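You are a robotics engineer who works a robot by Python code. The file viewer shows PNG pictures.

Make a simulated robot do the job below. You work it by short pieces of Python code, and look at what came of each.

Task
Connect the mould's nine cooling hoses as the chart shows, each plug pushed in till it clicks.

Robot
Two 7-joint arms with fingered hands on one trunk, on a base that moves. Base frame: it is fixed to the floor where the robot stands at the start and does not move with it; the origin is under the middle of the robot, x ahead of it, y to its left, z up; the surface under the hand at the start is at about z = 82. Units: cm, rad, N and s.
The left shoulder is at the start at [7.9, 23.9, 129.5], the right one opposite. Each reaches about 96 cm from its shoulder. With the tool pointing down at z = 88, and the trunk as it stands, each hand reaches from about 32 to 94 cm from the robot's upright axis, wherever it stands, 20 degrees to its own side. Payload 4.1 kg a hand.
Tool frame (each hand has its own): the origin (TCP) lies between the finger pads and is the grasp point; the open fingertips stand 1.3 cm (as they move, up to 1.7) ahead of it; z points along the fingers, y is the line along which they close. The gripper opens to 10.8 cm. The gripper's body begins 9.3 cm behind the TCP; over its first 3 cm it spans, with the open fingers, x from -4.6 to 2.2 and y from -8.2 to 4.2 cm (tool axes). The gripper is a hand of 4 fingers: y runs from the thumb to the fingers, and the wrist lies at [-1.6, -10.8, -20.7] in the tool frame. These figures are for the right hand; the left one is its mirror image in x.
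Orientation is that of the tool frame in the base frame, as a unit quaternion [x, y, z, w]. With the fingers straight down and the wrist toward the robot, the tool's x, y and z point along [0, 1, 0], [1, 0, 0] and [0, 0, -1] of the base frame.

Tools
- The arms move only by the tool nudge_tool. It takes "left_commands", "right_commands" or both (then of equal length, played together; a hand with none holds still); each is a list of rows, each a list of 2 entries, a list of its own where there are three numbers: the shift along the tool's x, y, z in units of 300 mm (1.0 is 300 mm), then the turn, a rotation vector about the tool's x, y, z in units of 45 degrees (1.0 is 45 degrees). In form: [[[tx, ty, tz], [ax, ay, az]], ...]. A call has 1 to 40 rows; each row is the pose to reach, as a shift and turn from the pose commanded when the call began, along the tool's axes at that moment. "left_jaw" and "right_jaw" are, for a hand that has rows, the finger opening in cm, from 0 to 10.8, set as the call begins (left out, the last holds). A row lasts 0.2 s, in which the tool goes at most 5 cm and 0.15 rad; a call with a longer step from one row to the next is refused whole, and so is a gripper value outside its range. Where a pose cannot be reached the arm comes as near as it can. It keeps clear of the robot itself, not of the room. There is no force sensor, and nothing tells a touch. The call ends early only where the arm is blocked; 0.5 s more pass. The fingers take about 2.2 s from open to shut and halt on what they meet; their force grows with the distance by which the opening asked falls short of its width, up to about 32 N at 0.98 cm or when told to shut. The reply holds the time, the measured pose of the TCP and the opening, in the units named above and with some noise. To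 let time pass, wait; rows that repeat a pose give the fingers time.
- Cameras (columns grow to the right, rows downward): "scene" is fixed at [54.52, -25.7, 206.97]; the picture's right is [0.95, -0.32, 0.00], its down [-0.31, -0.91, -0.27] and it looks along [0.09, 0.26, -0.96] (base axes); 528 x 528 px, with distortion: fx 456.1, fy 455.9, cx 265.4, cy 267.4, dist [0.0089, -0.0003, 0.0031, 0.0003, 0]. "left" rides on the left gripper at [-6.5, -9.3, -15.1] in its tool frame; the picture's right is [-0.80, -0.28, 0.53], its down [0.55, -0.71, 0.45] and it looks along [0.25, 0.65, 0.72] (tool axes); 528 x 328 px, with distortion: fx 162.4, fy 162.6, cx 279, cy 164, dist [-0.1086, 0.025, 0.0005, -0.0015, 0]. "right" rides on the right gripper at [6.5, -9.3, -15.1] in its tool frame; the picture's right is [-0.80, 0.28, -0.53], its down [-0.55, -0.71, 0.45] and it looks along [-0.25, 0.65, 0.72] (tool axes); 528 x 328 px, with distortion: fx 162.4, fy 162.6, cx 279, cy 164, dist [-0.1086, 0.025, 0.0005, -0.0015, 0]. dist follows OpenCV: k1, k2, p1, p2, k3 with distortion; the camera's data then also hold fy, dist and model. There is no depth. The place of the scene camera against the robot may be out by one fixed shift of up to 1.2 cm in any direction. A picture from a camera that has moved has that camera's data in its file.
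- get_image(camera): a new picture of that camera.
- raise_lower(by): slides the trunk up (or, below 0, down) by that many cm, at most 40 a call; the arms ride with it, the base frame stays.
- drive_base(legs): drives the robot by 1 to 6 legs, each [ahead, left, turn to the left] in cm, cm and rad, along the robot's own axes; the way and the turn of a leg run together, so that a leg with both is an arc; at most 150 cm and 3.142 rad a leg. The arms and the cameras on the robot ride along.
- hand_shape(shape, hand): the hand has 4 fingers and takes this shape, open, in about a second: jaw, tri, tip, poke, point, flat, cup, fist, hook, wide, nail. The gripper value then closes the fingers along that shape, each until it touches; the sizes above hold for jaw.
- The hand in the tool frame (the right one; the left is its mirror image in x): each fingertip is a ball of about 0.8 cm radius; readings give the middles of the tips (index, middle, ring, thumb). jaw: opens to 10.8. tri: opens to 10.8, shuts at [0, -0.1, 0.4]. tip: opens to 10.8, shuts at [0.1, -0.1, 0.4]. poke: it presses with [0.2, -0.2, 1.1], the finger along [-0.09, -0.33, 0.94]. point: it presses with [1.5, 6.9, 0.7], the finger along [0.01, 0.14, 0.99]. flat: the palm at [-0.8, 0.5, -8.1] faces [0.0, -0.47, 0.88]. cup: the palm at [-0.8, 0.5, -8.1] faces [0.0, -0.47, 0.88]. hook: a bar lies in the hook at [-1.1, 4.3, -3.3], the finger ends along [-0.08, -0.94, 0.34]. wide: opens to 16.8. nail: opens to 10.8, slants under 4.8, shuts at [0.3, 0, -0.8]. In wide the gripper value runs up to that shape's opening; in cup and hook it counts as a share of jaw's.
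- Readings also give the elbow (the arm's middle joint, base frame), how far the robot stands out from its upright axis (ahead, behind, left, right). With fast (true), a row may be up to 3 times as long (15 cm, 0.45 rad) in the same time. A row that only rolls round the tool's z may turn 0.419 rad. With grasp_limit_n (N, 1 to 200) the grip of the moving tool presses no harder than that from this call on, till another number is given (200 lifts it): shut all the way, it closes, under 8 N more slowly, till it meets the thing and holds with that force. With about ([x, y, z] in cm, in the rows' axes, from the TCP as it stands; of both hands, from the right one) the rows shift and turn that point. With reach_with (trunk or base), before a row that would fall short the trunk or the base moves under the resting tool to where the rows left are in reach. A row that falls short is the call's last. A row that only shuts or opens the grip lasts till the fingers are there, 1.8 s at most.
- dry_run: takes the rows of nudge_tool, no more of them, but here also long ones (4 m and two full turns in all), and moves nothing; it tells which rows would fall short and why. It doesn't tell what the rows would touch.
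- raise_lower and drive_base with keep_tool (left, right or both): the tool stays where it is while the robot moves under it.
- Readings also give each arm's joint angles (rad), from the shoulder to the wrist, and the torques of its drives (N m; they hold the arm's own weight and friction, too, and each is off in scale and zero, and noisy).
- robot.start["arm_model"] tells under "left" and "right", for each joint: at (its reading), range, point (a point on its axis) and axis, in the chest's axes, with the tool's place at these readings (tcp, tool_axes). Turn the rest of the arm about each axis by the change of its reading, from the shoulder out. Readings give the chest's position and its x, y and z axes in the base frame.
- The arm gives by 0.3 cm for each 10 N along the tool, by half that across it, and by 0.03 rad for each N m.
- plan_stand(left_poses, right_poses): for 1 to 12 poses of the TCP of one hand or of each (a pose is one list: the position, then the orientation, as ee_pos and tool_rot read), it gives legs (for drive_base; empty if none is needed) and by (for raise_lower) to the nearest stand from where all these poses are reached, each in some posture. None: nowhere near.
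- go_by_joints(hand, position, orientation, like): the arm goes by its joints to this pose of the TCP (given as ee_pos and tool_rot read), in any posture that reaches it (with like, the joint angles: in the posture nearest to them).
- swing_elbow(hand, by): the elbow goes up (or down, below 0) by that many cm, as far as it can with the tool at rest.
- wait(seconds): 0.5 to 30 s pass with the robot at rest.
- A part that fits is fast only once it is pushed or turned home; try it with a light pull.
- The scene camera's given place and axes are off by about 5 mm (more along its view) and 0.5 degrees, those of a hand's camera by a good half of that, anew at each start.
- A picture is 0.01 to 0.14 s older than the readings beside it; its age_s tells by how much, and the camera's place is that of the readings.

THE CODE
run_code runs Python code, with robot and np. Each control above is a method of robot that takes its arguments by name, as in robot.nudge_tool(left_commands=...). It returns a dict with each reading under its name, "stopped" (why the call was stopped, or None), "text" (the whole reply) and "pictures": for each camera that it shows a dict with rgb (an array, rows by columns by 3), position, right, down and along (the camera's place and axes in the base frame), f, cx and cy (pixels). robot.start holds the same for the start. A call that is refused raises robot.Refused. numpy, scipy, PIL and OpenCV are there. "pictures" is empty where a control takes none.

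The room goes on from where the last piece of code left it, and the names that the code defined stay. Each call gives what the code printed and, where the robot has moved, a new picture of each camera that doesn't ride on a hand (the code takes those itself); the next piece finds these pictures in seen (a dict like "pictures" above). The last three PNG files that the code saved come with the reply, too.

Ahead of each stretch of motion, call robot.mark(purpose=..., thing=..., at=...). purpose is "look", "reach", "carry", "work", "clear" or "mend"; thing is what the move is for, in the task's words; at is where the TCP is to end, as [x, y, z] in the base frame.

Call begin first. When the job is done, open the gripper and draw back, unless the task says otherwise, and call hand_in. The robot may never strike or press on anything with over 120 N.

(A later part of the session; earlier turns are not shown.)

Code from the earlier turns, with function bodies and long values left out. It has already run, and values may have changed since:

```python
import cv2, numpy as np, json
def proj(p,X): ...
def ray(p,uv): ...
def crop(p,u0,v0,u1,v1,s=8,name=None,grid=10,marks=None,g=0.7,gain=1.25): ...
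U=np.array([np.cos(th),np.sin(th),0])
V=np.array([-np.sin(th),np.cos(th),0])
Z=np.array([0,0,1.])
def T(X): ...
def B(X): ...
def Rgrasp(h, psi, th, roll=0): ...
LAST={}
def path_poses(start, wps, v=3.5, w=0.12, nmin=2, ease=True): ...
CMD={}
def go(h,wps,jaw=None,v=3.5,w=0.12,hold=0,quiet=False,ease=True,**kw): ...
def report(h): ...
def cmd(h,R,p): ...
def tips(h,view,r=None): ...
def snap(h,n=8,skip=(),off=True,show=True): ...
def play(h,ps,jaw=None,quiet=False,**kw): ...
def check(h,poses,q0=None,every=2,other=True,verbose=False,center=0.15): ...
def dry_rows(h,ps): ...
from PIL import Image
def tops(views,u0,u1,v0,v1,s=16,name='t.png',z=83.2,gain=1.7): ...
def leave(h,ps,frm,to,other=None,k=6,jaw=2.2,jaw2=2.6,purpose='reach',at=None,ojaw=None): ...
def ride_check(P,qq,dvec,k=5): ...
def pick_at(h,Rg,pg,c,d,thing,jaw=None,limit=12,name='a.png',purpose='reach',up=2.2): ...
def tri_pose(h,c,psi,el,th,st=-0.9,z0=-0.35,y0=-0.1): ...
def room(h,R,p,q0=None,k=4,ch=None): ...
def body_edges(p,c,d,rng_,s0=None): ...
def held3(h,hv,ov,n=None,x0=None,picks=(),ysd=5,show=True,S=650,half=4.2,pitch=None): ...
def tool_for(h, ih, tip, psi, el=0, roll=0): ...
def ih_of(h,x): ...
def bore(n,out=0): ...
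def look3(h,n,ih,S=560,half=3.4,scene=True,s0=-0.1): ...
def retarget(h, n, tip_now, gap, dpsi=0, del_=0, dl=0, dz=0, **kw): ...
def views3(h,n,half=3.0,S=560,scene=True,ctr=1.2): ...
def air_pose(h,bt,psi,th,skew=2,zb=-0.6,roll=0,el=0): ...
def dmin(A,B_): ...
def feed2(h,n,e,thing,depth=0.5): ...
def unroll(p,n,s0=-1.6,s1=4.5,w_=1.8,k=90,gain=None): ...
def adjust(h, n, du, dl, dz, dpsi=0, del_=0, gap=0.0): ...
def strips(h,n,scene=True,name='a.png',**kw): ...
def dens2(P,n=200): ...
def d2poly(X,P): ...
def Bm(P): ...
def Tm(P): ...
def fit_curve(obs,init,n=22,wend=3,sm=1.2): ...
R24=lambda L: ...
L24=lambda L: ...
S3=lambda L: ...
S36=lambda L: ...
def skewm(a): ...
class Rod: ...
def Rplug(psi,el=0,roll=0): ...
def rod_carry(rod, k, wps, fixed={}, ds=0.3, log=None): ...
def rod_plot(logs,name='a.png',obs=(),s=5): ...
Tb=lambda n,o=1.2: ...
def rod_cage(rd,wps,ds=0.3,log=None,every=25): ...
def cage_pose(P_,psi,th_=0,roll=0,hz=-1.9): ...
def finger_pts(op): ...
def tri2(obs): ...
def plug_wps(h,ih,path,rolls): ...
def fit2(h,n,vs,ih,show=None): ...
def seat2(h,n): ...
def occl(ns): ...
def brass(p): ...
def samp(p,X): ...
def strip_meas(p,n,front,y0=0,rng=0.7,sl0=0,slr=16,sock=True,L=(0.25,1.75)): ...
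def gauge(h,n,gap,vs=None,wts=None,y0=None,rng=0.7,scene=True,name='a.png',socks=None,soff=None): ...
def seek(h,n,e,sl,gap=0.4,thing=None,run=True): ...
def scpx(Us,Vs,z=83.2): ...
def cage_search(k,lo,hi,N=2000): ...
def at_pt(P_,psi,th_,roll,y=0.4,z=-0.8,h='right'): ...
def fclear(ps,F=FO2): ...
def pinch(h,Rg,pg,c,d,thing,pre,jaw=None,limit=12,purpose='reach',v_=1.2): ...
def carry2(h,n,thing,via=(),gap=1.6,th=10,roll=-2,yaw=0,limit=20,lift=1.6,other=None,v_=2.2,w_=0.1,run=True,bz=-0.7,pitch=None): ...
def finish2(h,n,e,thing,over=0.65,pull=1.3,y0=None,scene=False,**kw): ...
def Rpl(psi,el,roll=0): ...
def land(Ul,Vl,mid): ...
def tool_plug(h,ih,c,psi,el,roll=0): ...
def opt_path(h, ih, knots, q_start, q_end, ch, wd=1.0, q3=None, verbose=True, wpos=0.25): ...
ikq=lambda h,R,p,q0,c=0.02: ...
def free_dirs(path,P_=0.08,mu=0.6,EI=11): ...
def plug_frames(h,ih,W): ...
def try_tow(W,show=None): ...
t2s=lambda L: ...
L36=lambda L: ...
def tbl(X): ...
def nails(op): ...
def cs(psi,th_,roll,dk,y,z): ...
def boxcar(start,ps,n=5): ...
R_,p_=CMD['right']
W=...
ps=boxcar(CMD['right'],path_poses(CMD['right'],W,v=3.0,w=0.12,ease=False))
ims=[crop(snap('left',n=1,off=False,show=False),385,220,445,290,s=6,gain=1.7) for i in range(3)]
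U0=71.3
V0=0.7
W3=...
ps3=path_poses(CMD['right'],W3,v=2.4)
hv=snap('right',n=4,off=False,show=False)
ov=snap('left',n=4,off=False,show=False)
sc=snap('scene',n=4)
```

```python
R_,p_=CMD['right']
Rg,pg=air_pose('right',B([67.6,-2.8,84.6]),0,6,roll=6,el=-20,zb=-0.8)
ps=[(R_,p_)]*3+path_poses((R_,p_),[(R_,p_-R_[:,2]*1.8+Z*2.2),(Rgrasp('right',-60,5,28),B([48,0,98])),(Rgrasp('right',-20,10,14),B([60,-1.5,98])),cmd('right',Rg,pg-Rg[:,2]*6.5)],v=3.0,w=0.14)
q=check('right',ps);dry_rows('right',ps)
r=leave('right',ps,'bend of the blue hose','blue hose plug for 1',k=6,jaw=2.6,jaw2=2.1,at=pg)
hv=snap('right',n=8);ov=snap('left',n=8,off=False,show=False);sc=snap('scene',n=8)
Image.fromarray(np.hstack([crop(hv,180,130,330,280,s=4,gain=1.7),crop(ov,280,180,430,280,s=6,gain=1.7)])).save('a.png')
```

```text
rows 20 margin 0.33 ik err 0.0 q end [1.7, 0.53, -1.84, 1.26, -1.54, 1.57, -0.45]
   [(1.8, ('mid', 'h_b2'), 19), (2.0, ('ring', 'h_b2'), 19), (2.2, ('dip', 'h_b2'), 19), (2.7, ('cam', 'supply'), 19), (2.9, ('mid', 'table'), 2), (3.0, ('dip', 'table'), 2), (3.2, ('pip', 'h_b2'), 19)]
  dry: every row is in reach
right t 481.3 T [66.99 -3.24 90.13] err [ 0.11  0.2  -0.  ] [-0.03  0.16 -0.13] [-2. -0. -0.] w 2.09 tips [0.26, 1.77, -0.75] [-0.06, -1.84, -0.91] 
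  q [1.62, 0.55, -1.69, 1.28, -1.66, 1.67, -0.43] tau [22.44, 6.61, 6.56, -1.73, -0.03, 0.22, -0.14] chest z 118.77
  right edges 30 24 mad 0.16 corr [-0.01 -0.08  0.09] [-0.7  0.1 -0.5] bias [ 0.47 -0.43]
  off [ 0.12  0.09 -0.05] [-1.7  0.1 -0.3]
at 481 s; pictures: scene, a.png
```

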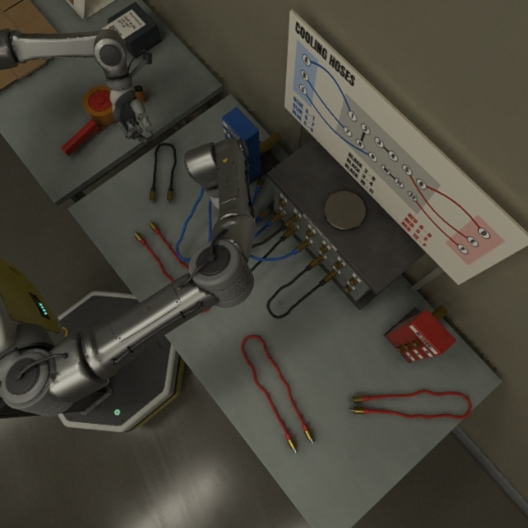

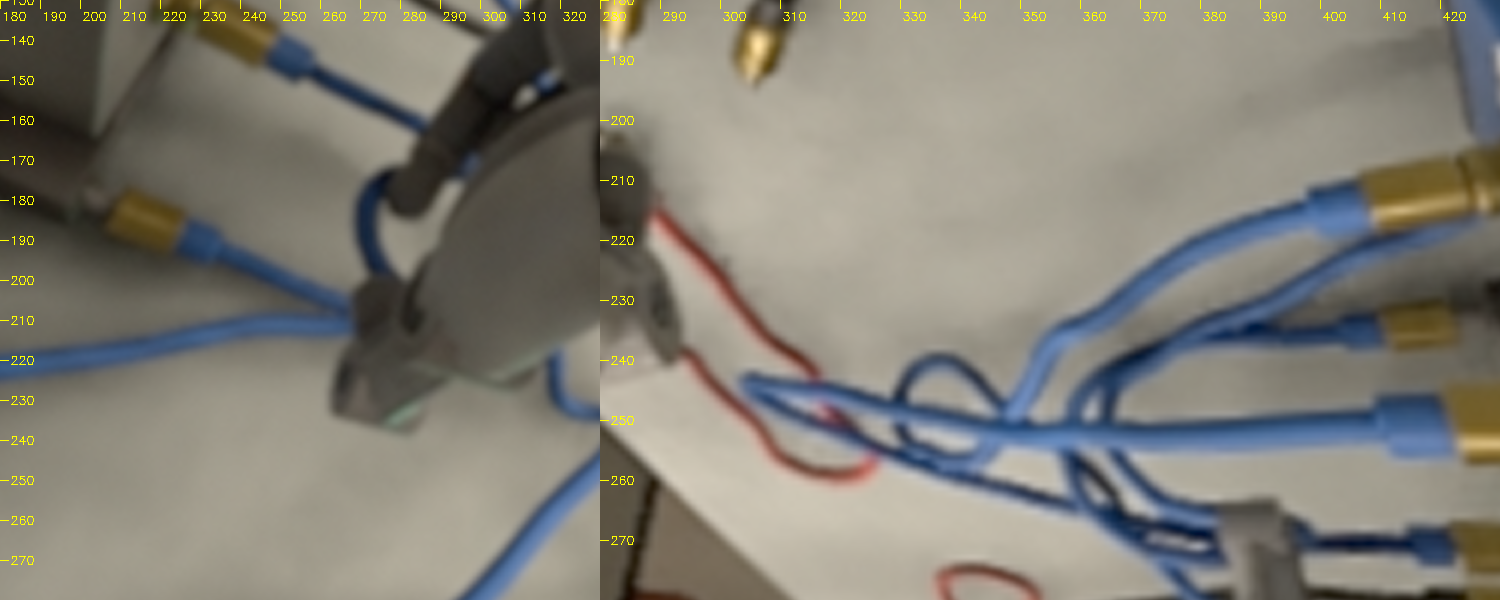

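```python
Image.fromarray(np.vstack([crop(hv,0,60,420,328,s=3,gain=1.9,grid=20),crop(ov,320,205,460,315,s=9,gain=1.9)])).save('a.png')
crop(sc,190,130,320,280,s=7,gain=2.0,name='b.png');print(LAST['right_fingertips'])
```

```text
[[0.26, 1.77, -0.75], [-1.07, -0.54, -5.06], [-2.79, -0.83, -5.83], [-0.06, -1.84, -0.91]]
at 481 s; pictures: a.png, b.png
```

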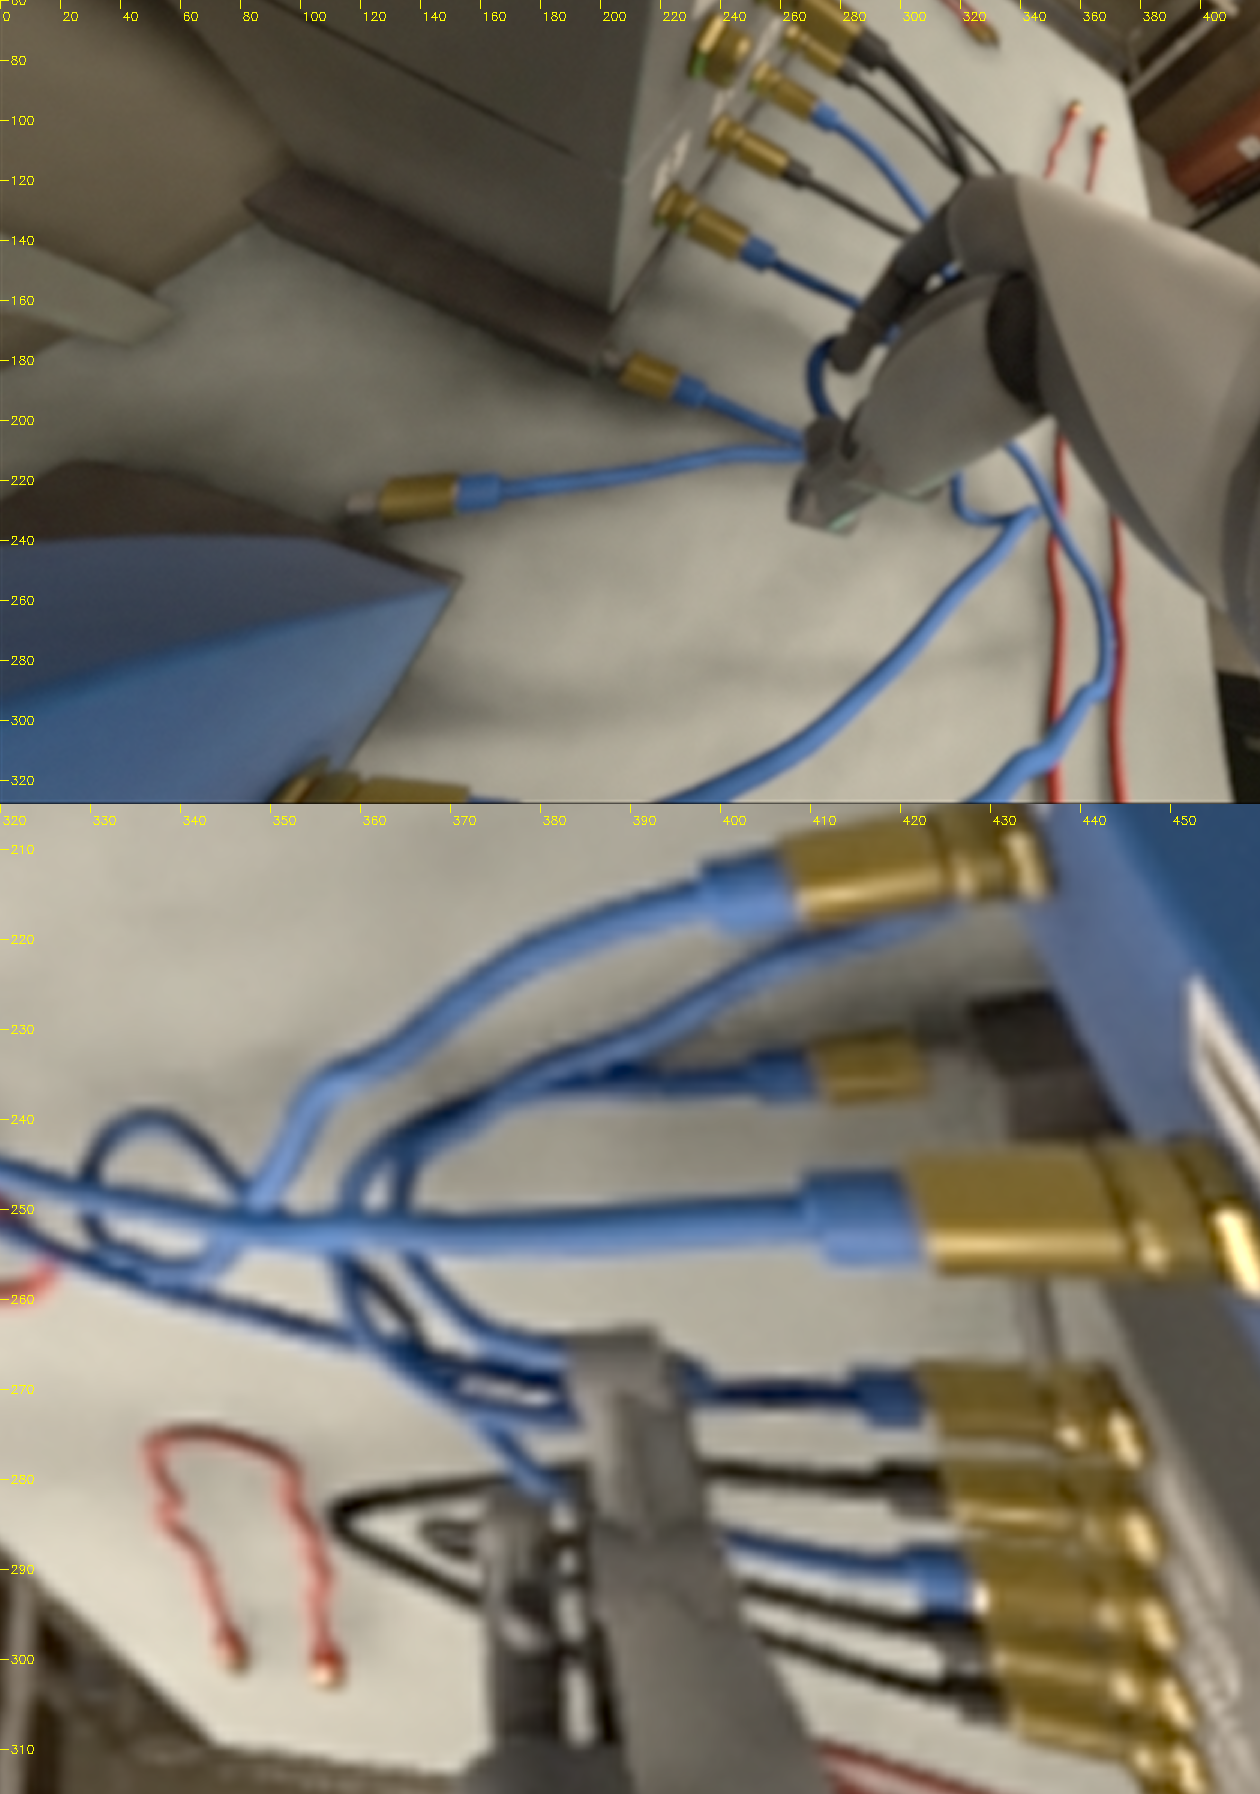

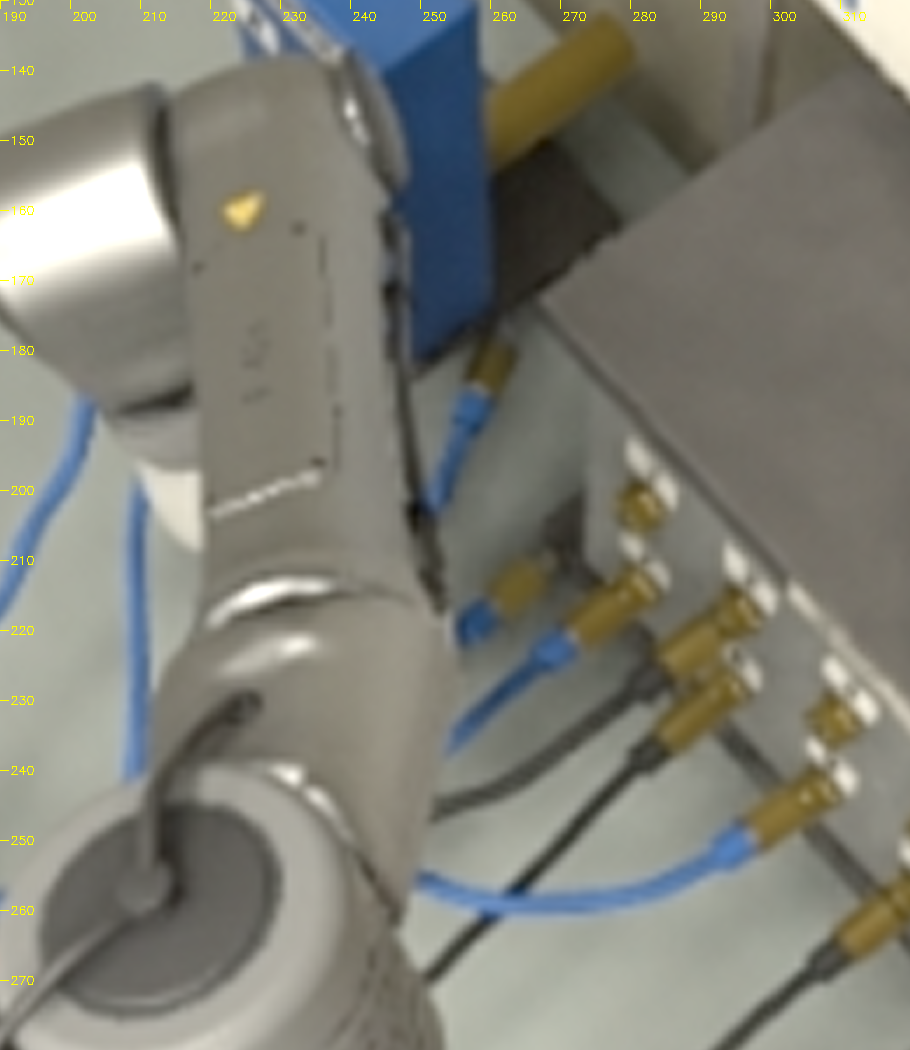

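```python
hv=snap('right',n=14,show=False);ov=snap('left',n=14,off=False,show=False)
print(tri2([(hv,(271,186)),(ov,(397,268))]),tri2([(hv,(216,185)),(ov,(416,234.5)),(sc,(264,214))]),tri2([(hv,(139,225)),(sc,(260,182.5))]))
tp=tips('right',hv);print([T(x).round(1) for x in tp],[proj(ov,x).round(1) for x in tp])
Image.fromarray(np.hstack([crop(hv,250,150,330,230,s=10,gain=2.4,g=0.6),crop(ov,350,240,410,300,s=13.334,gain=2.2,g=0.6)[:800]])).save('a.png')
```

```text
off [ 0.12  0.1  -0.05] [-1.9  0.1 -0.4]
(array([68.1, -3.9, 90.7]), [[-0.3, -0.1], [-0.1, 0.0]]) (array([73.9, -4. , 83.3]), [[0.4, -0.4], [0.8, -0.1], [-0.5, 0.2]]) (array([79.4,  4.3, 83.8]), [[0.1, 0.0], [0.0, -0.0]])
[array([67.1, -5.2, 90.7]), array([67. , -1.6, 91.2])] [array([392.8, 270.9]), array([389.8, 266.1])]
at 481 s; pictures: a.png
```

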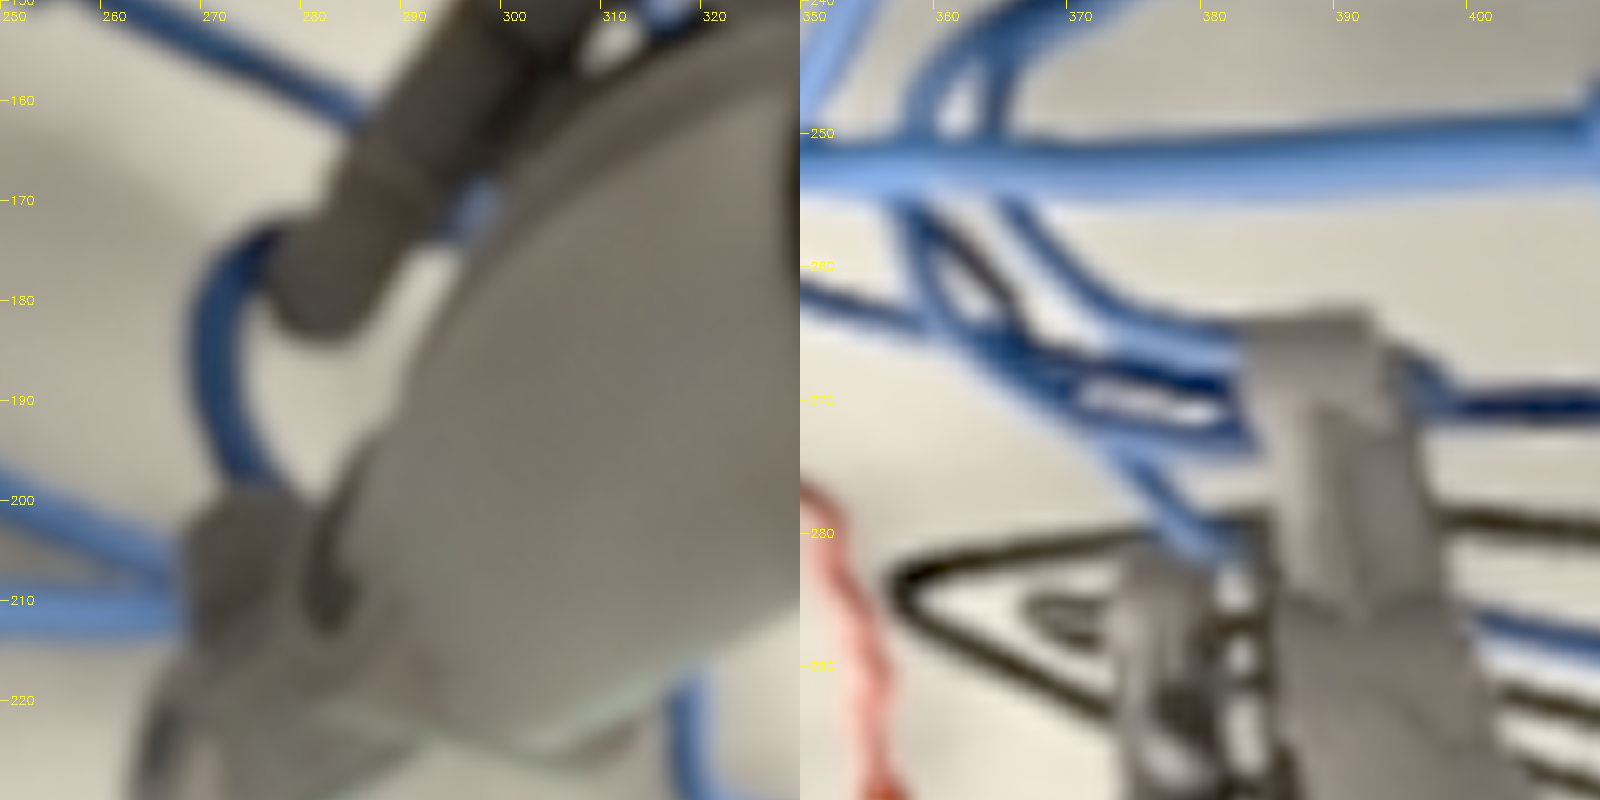

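```python
import inspect, time
sc=snap('scene',8); vr=snap('right',8); vl=snap('left',8)
uv=proj(sc,B([65,0,86]));print(uv)
crop(sc,uv[0]-90,uv[1]-90,uv[0]+90,uv[1]+100,s=5,name='a.png',gain=1.5)
crop(vr,0,0,528,328,s=2.2,name='b.png',grid=40)
crop(vl,0,0,528,328,s=2.2,name='c.png',grid=40)
report('right')
```

```text
right edges 30 24 mad 0.15 corr [-0.   -0.07  0.07] [-1.   0.1 -1.1] bias [ 0.47 -0.48]
  off [ 0.11  0.12 -0.04] [-1.3  0.5 -0. ]
  left edges 14 6 mad 0.08 corr [0.1  0.32 0.01] [-1.1  0.1  1.2] bias [ 0.24 -0.44]
  off [ 0.21 -0.18  0.16] [-5.7  2.7  3.6]
[230.31578108 218.92488719]
right t 481.3 T [66.99 -3.24 90.13] err [ 0.1   0.2  -0.01] [-0.03  0.16 -0.13] [-2. -0. -0.] w 2.09 tips [0.26, 1.77, -0.75] [-0.06, -1.84, -0.91] 
  q [1.62, 0.55, -1.69, 1.28, -1.66, 1.67, -0.43] tau [22.44, 6.61, 6.56, -1.73, -0.03, 0.22, -0.14] chest z 118.77
at 481 s; pictures: a.png, b.png, c.png
```

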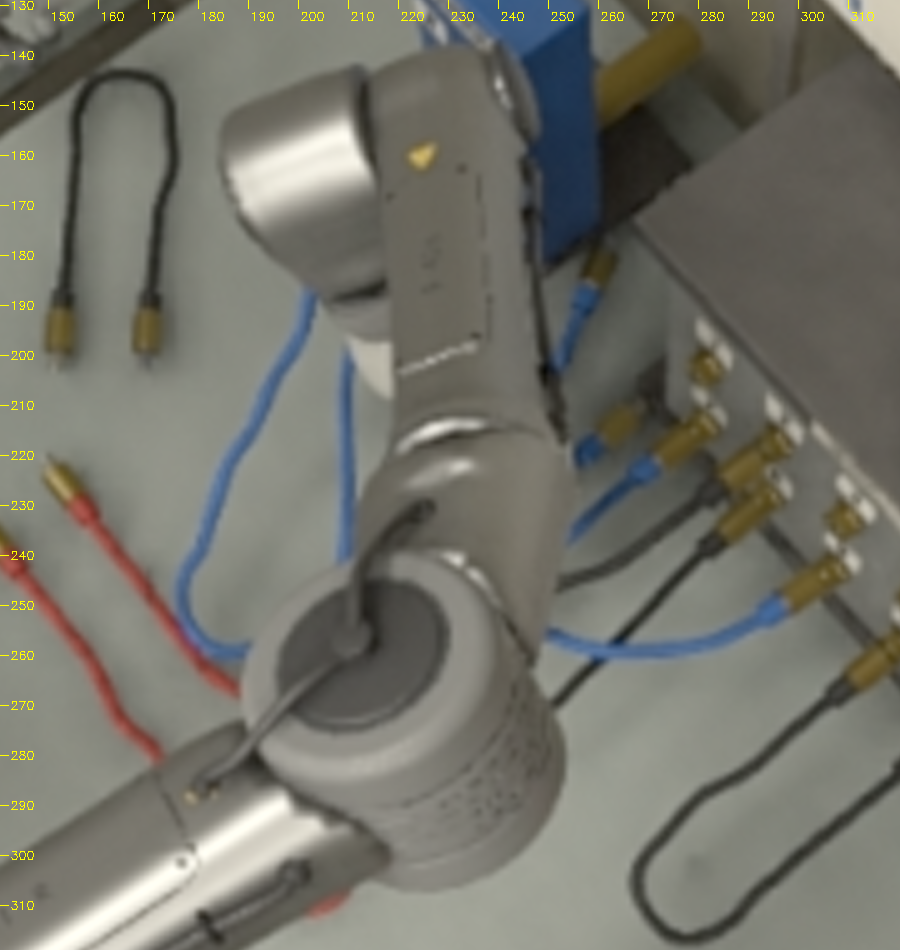

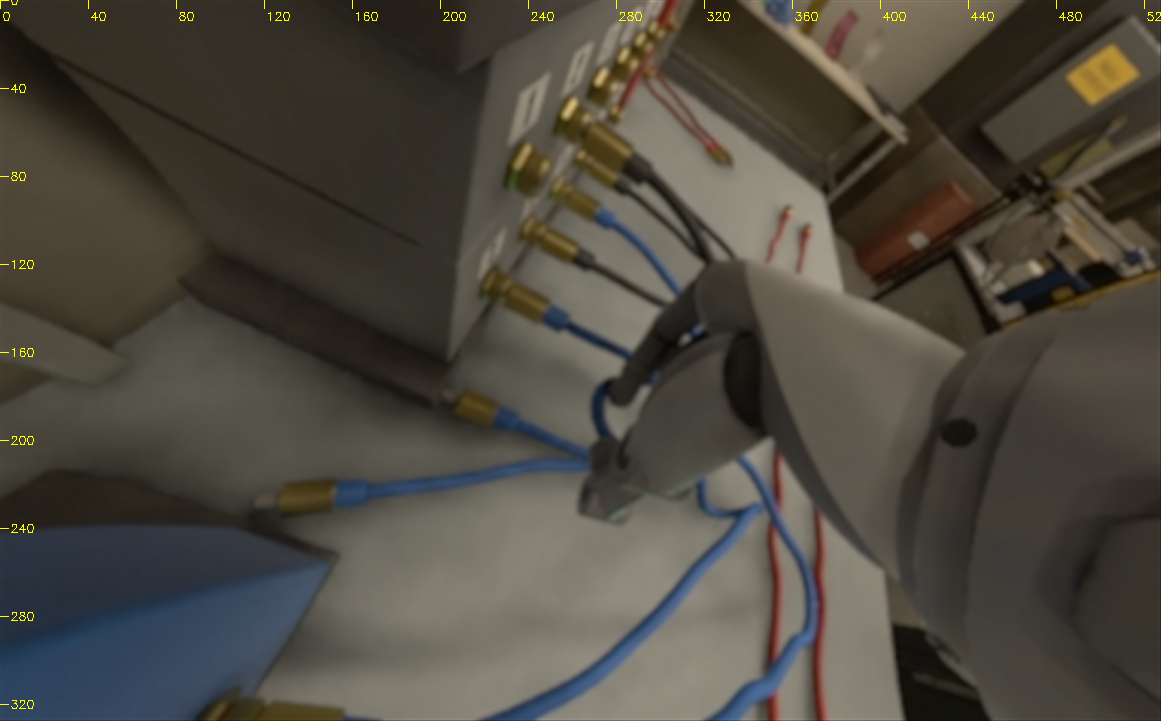

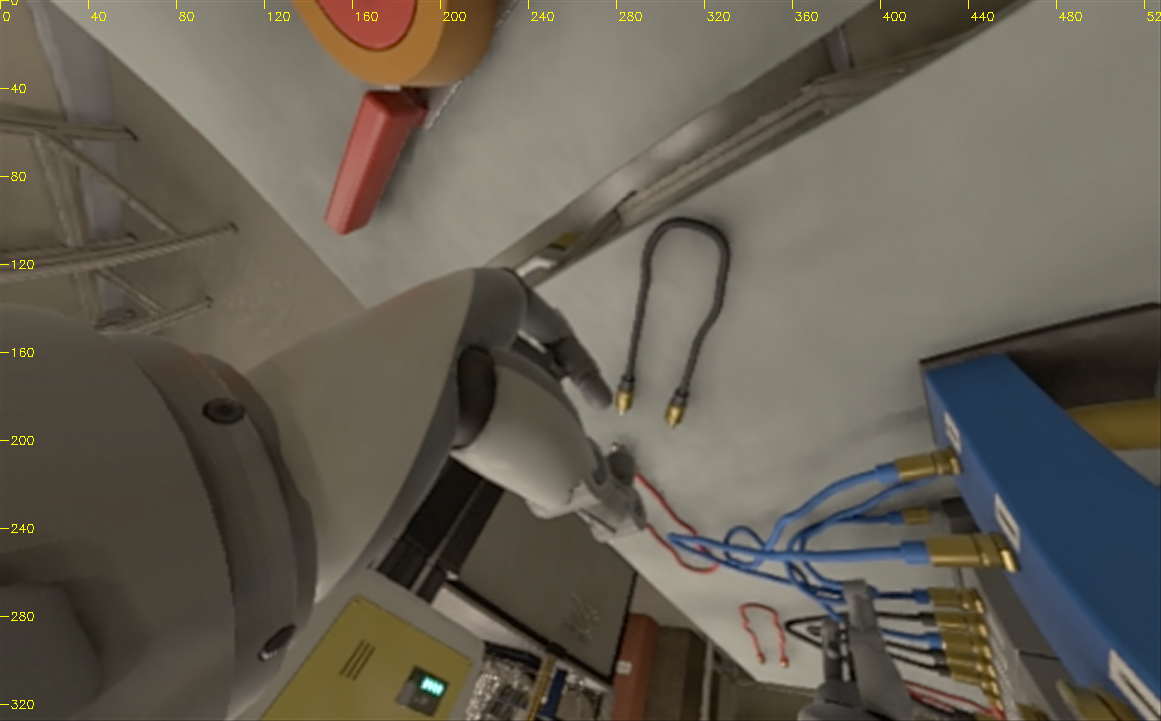

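```python
crop(vr,220,120,360,260,s=7,name='b.png',grid=20,gain=1.9)
crop(vl,290,190,470,328,s=6.5,name='c.png',grid=20,gain=1.6)
```

```text
at 481 s; pictures: b.png, c.png
```

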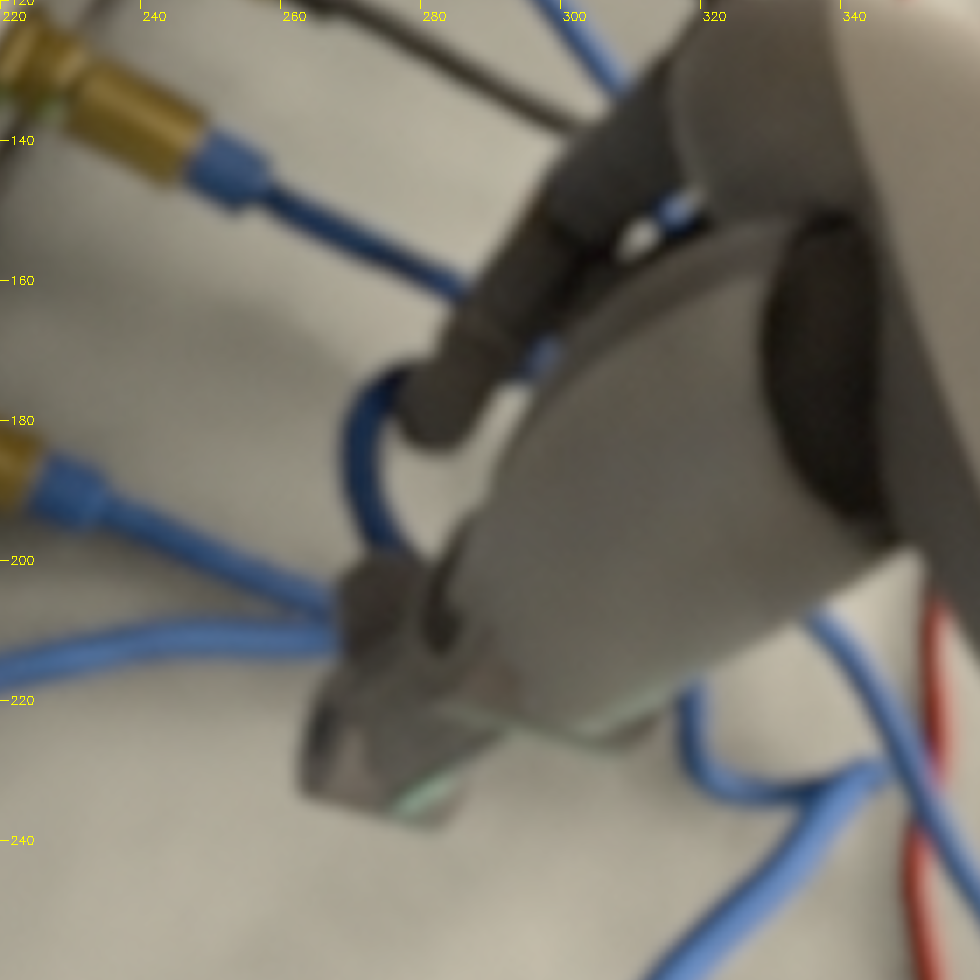

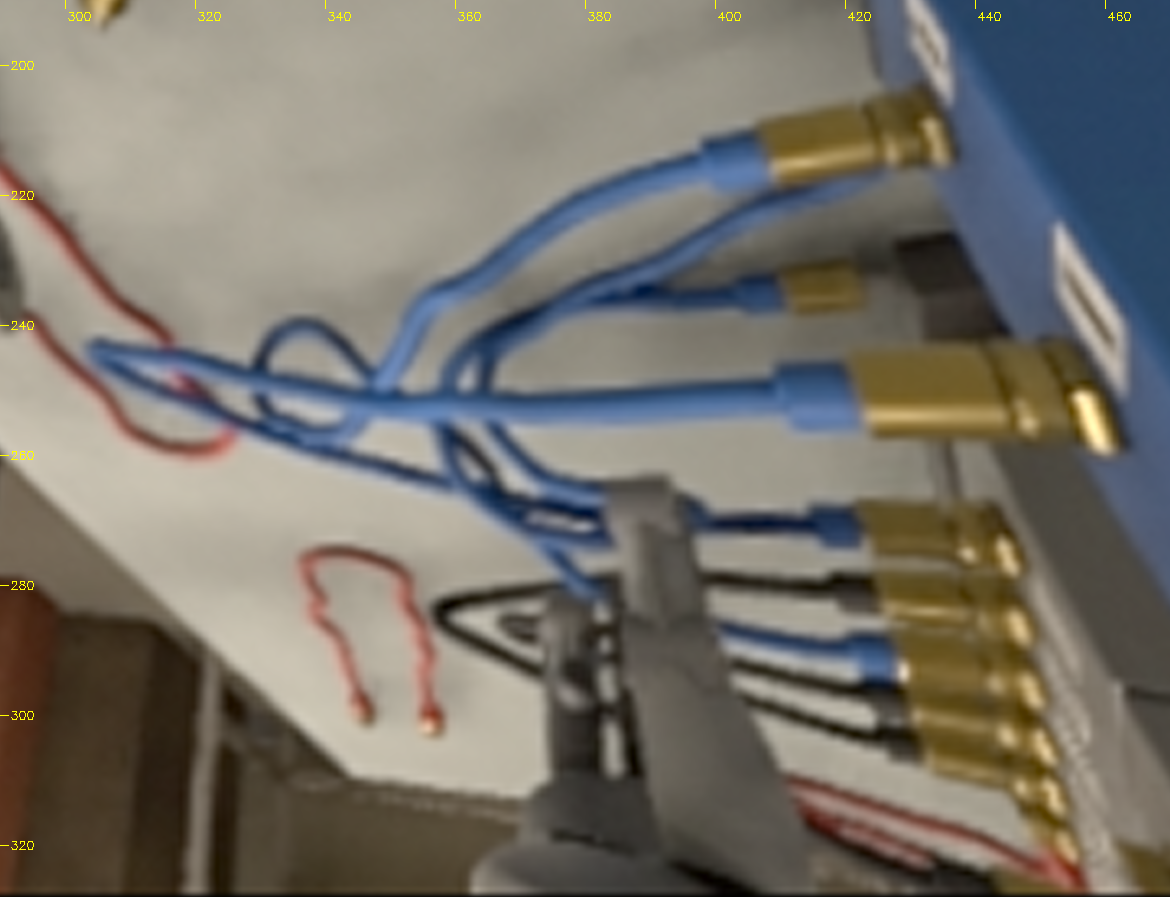

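```python
h='right';R_,p_=CMD[h]
W=[(R_,B([62.5,-2.4,94.0])),(R_,B([55,-1.2,96.0]))]
ps=path_poses(CMD[h],W,v=2.2);check(h,ps)
robot.mark(purpose='mend',thing='blue hose A-1, caught at the fingers',at=B([47,0,92]).round(1).tolist())
play(h,ps)
sc=snap('scene',6); vr=snap('right',6,off=False,show=False); vl=snap('left',6,off=False,show=False)
crop(sc,140,130,320,320,s=5,name='a.png',gain=1.5)
crop(vr,140,80,420,300,s=4,name='b.png',grid=20,gain=1.9)
crop(vl,270,190,470,328,s=6,name='c.png',grid=20,gain=1.6)
```

```text
rows 9 margin 0.33 ik err 0.0 q end [1.82, 0.61, -1.79, 1.68, -1.45, 1.64, -0.12]
   [(2.2, ('mid', 'h_b2'), 0), (2.5, ('ring', 'h_b2'), 0), (2.6, ('dip', 'h_b2'), 0), (3.2, ('cam', 'supply'), 0), (3.7, ('pip', 'h_b2'), 0), (4.8, ('pip', 'h_k2'), 2), (5.3, ('bracket', 'supply'), 0)]
right t 483.6 T [55.01 -1.14 95.97] err [ 0.1   0.08 -0.02] [-0.07  0.04 -0.04] [-1. -5.  1.] w 2.11 tips [0.24, 1.94, -0.79] [0.05, -1.91, -0.74] 
  q [1.76, 0.62, -1.7, 1.71, -1.5, 1.72, -0.09] tau [20.11, 6.23, 7.37, -1.86, 0.37, 0.73, -0.09] chest z 118.57
at 484 s; pictures: scene, a.png, b.png, c.png
```

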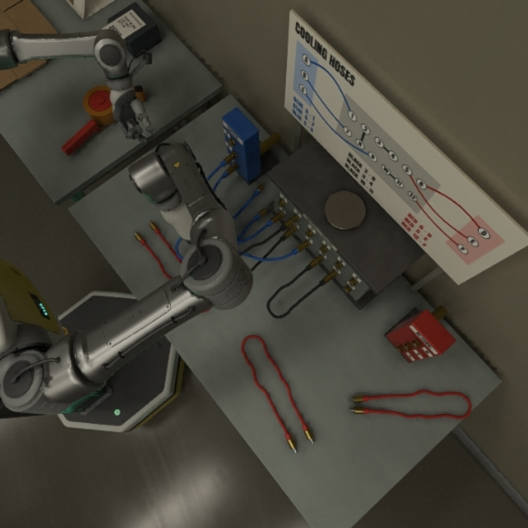

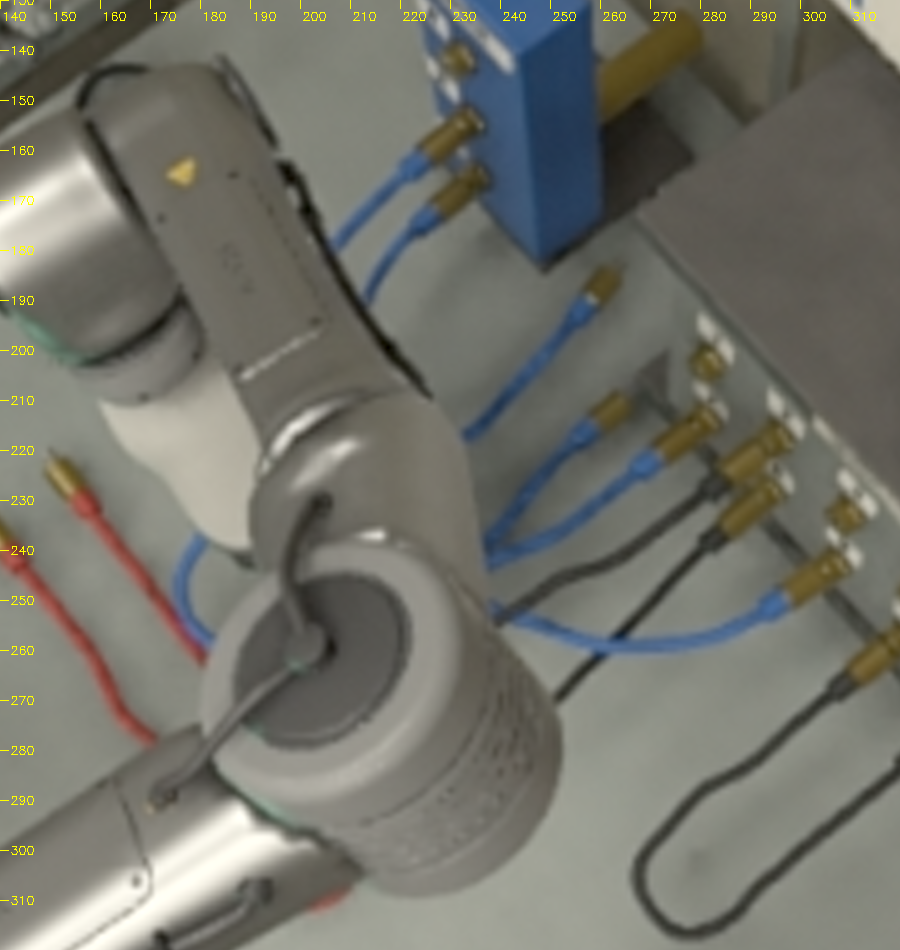

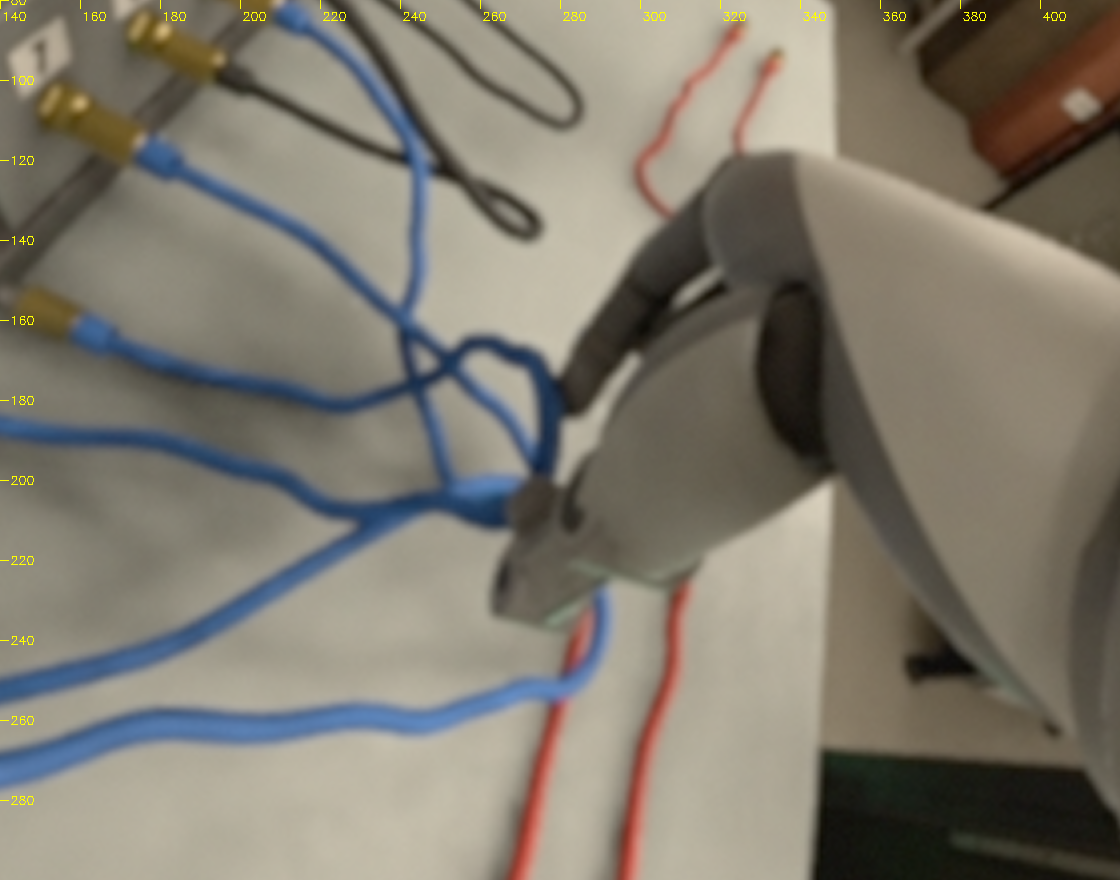

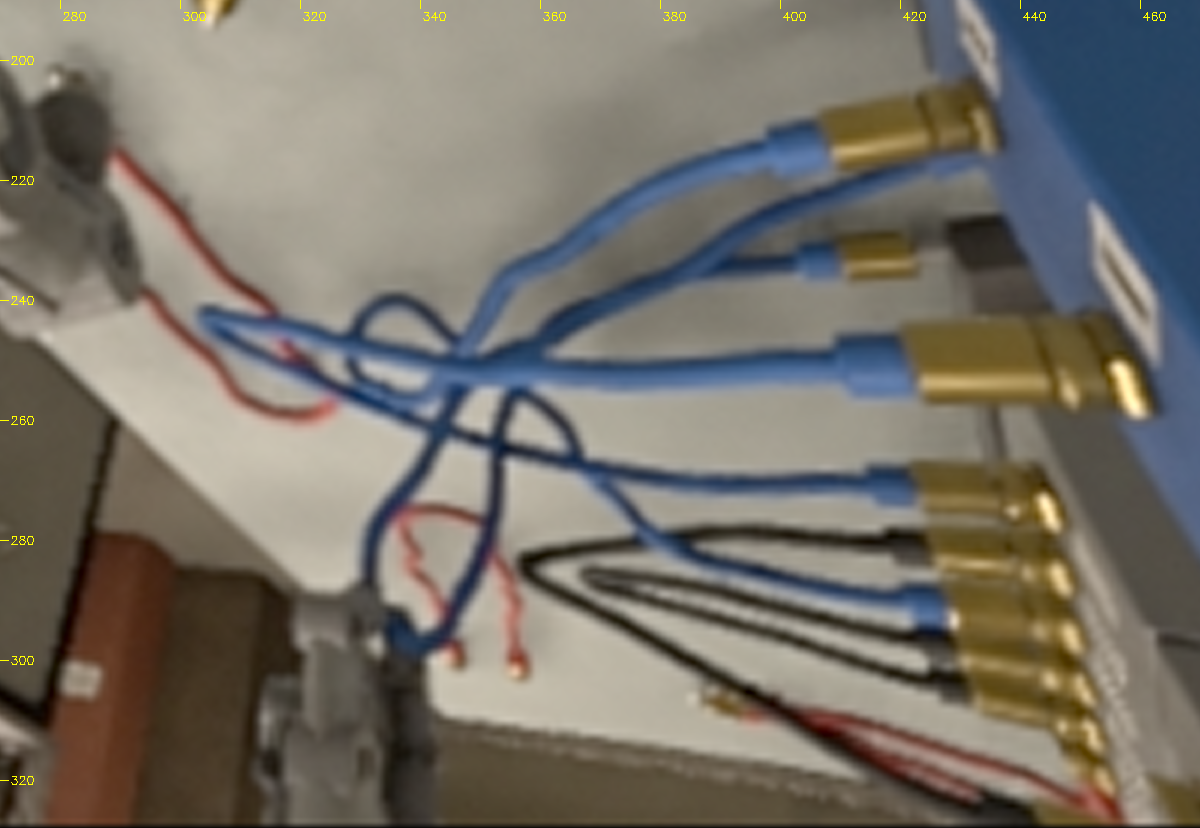

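```python
R_,p_=CMD[h]
go(h,[(R_,B([53.5,-0.9,97.0])),(R_,B([51.5,-0.5,97.6]))],v=1.2,hold=2)
sc=snap('scene',6); vr=snap('right',6,off=False,show=False); vl=snap('left',6,off=False,show=False)
crop(sc,140,130,320,320,s=5,name='a.png',gain=1.5)
crop(vr,100,80,380,300,s=4,name='b.png',grid=20,gain=1.9)
crop(vl,270,190,470,328,s=6,name='c.png',grid=20,gain=1.6)
```

```text
right t 485.6 T [51.61 -0.51 97.5 ] err [ 0.1   0.02 -0.12] [ 0.13 -0.05 -0.09] [-1. -2.  1.] w 1.69 tips [0.27, 1.51, -0.83] [0.13, -1.58, -0.83] 
  q [1.79, 0.63, -1.67, 1.81, -1.45, 1.74, 0.0] tau [19.1, 6.04, 7.64, -1.59, 0.38, 0.55, -0.18] chest z 118.58
at 486 s; pictures: scene, a.png, b.png, c.png
```

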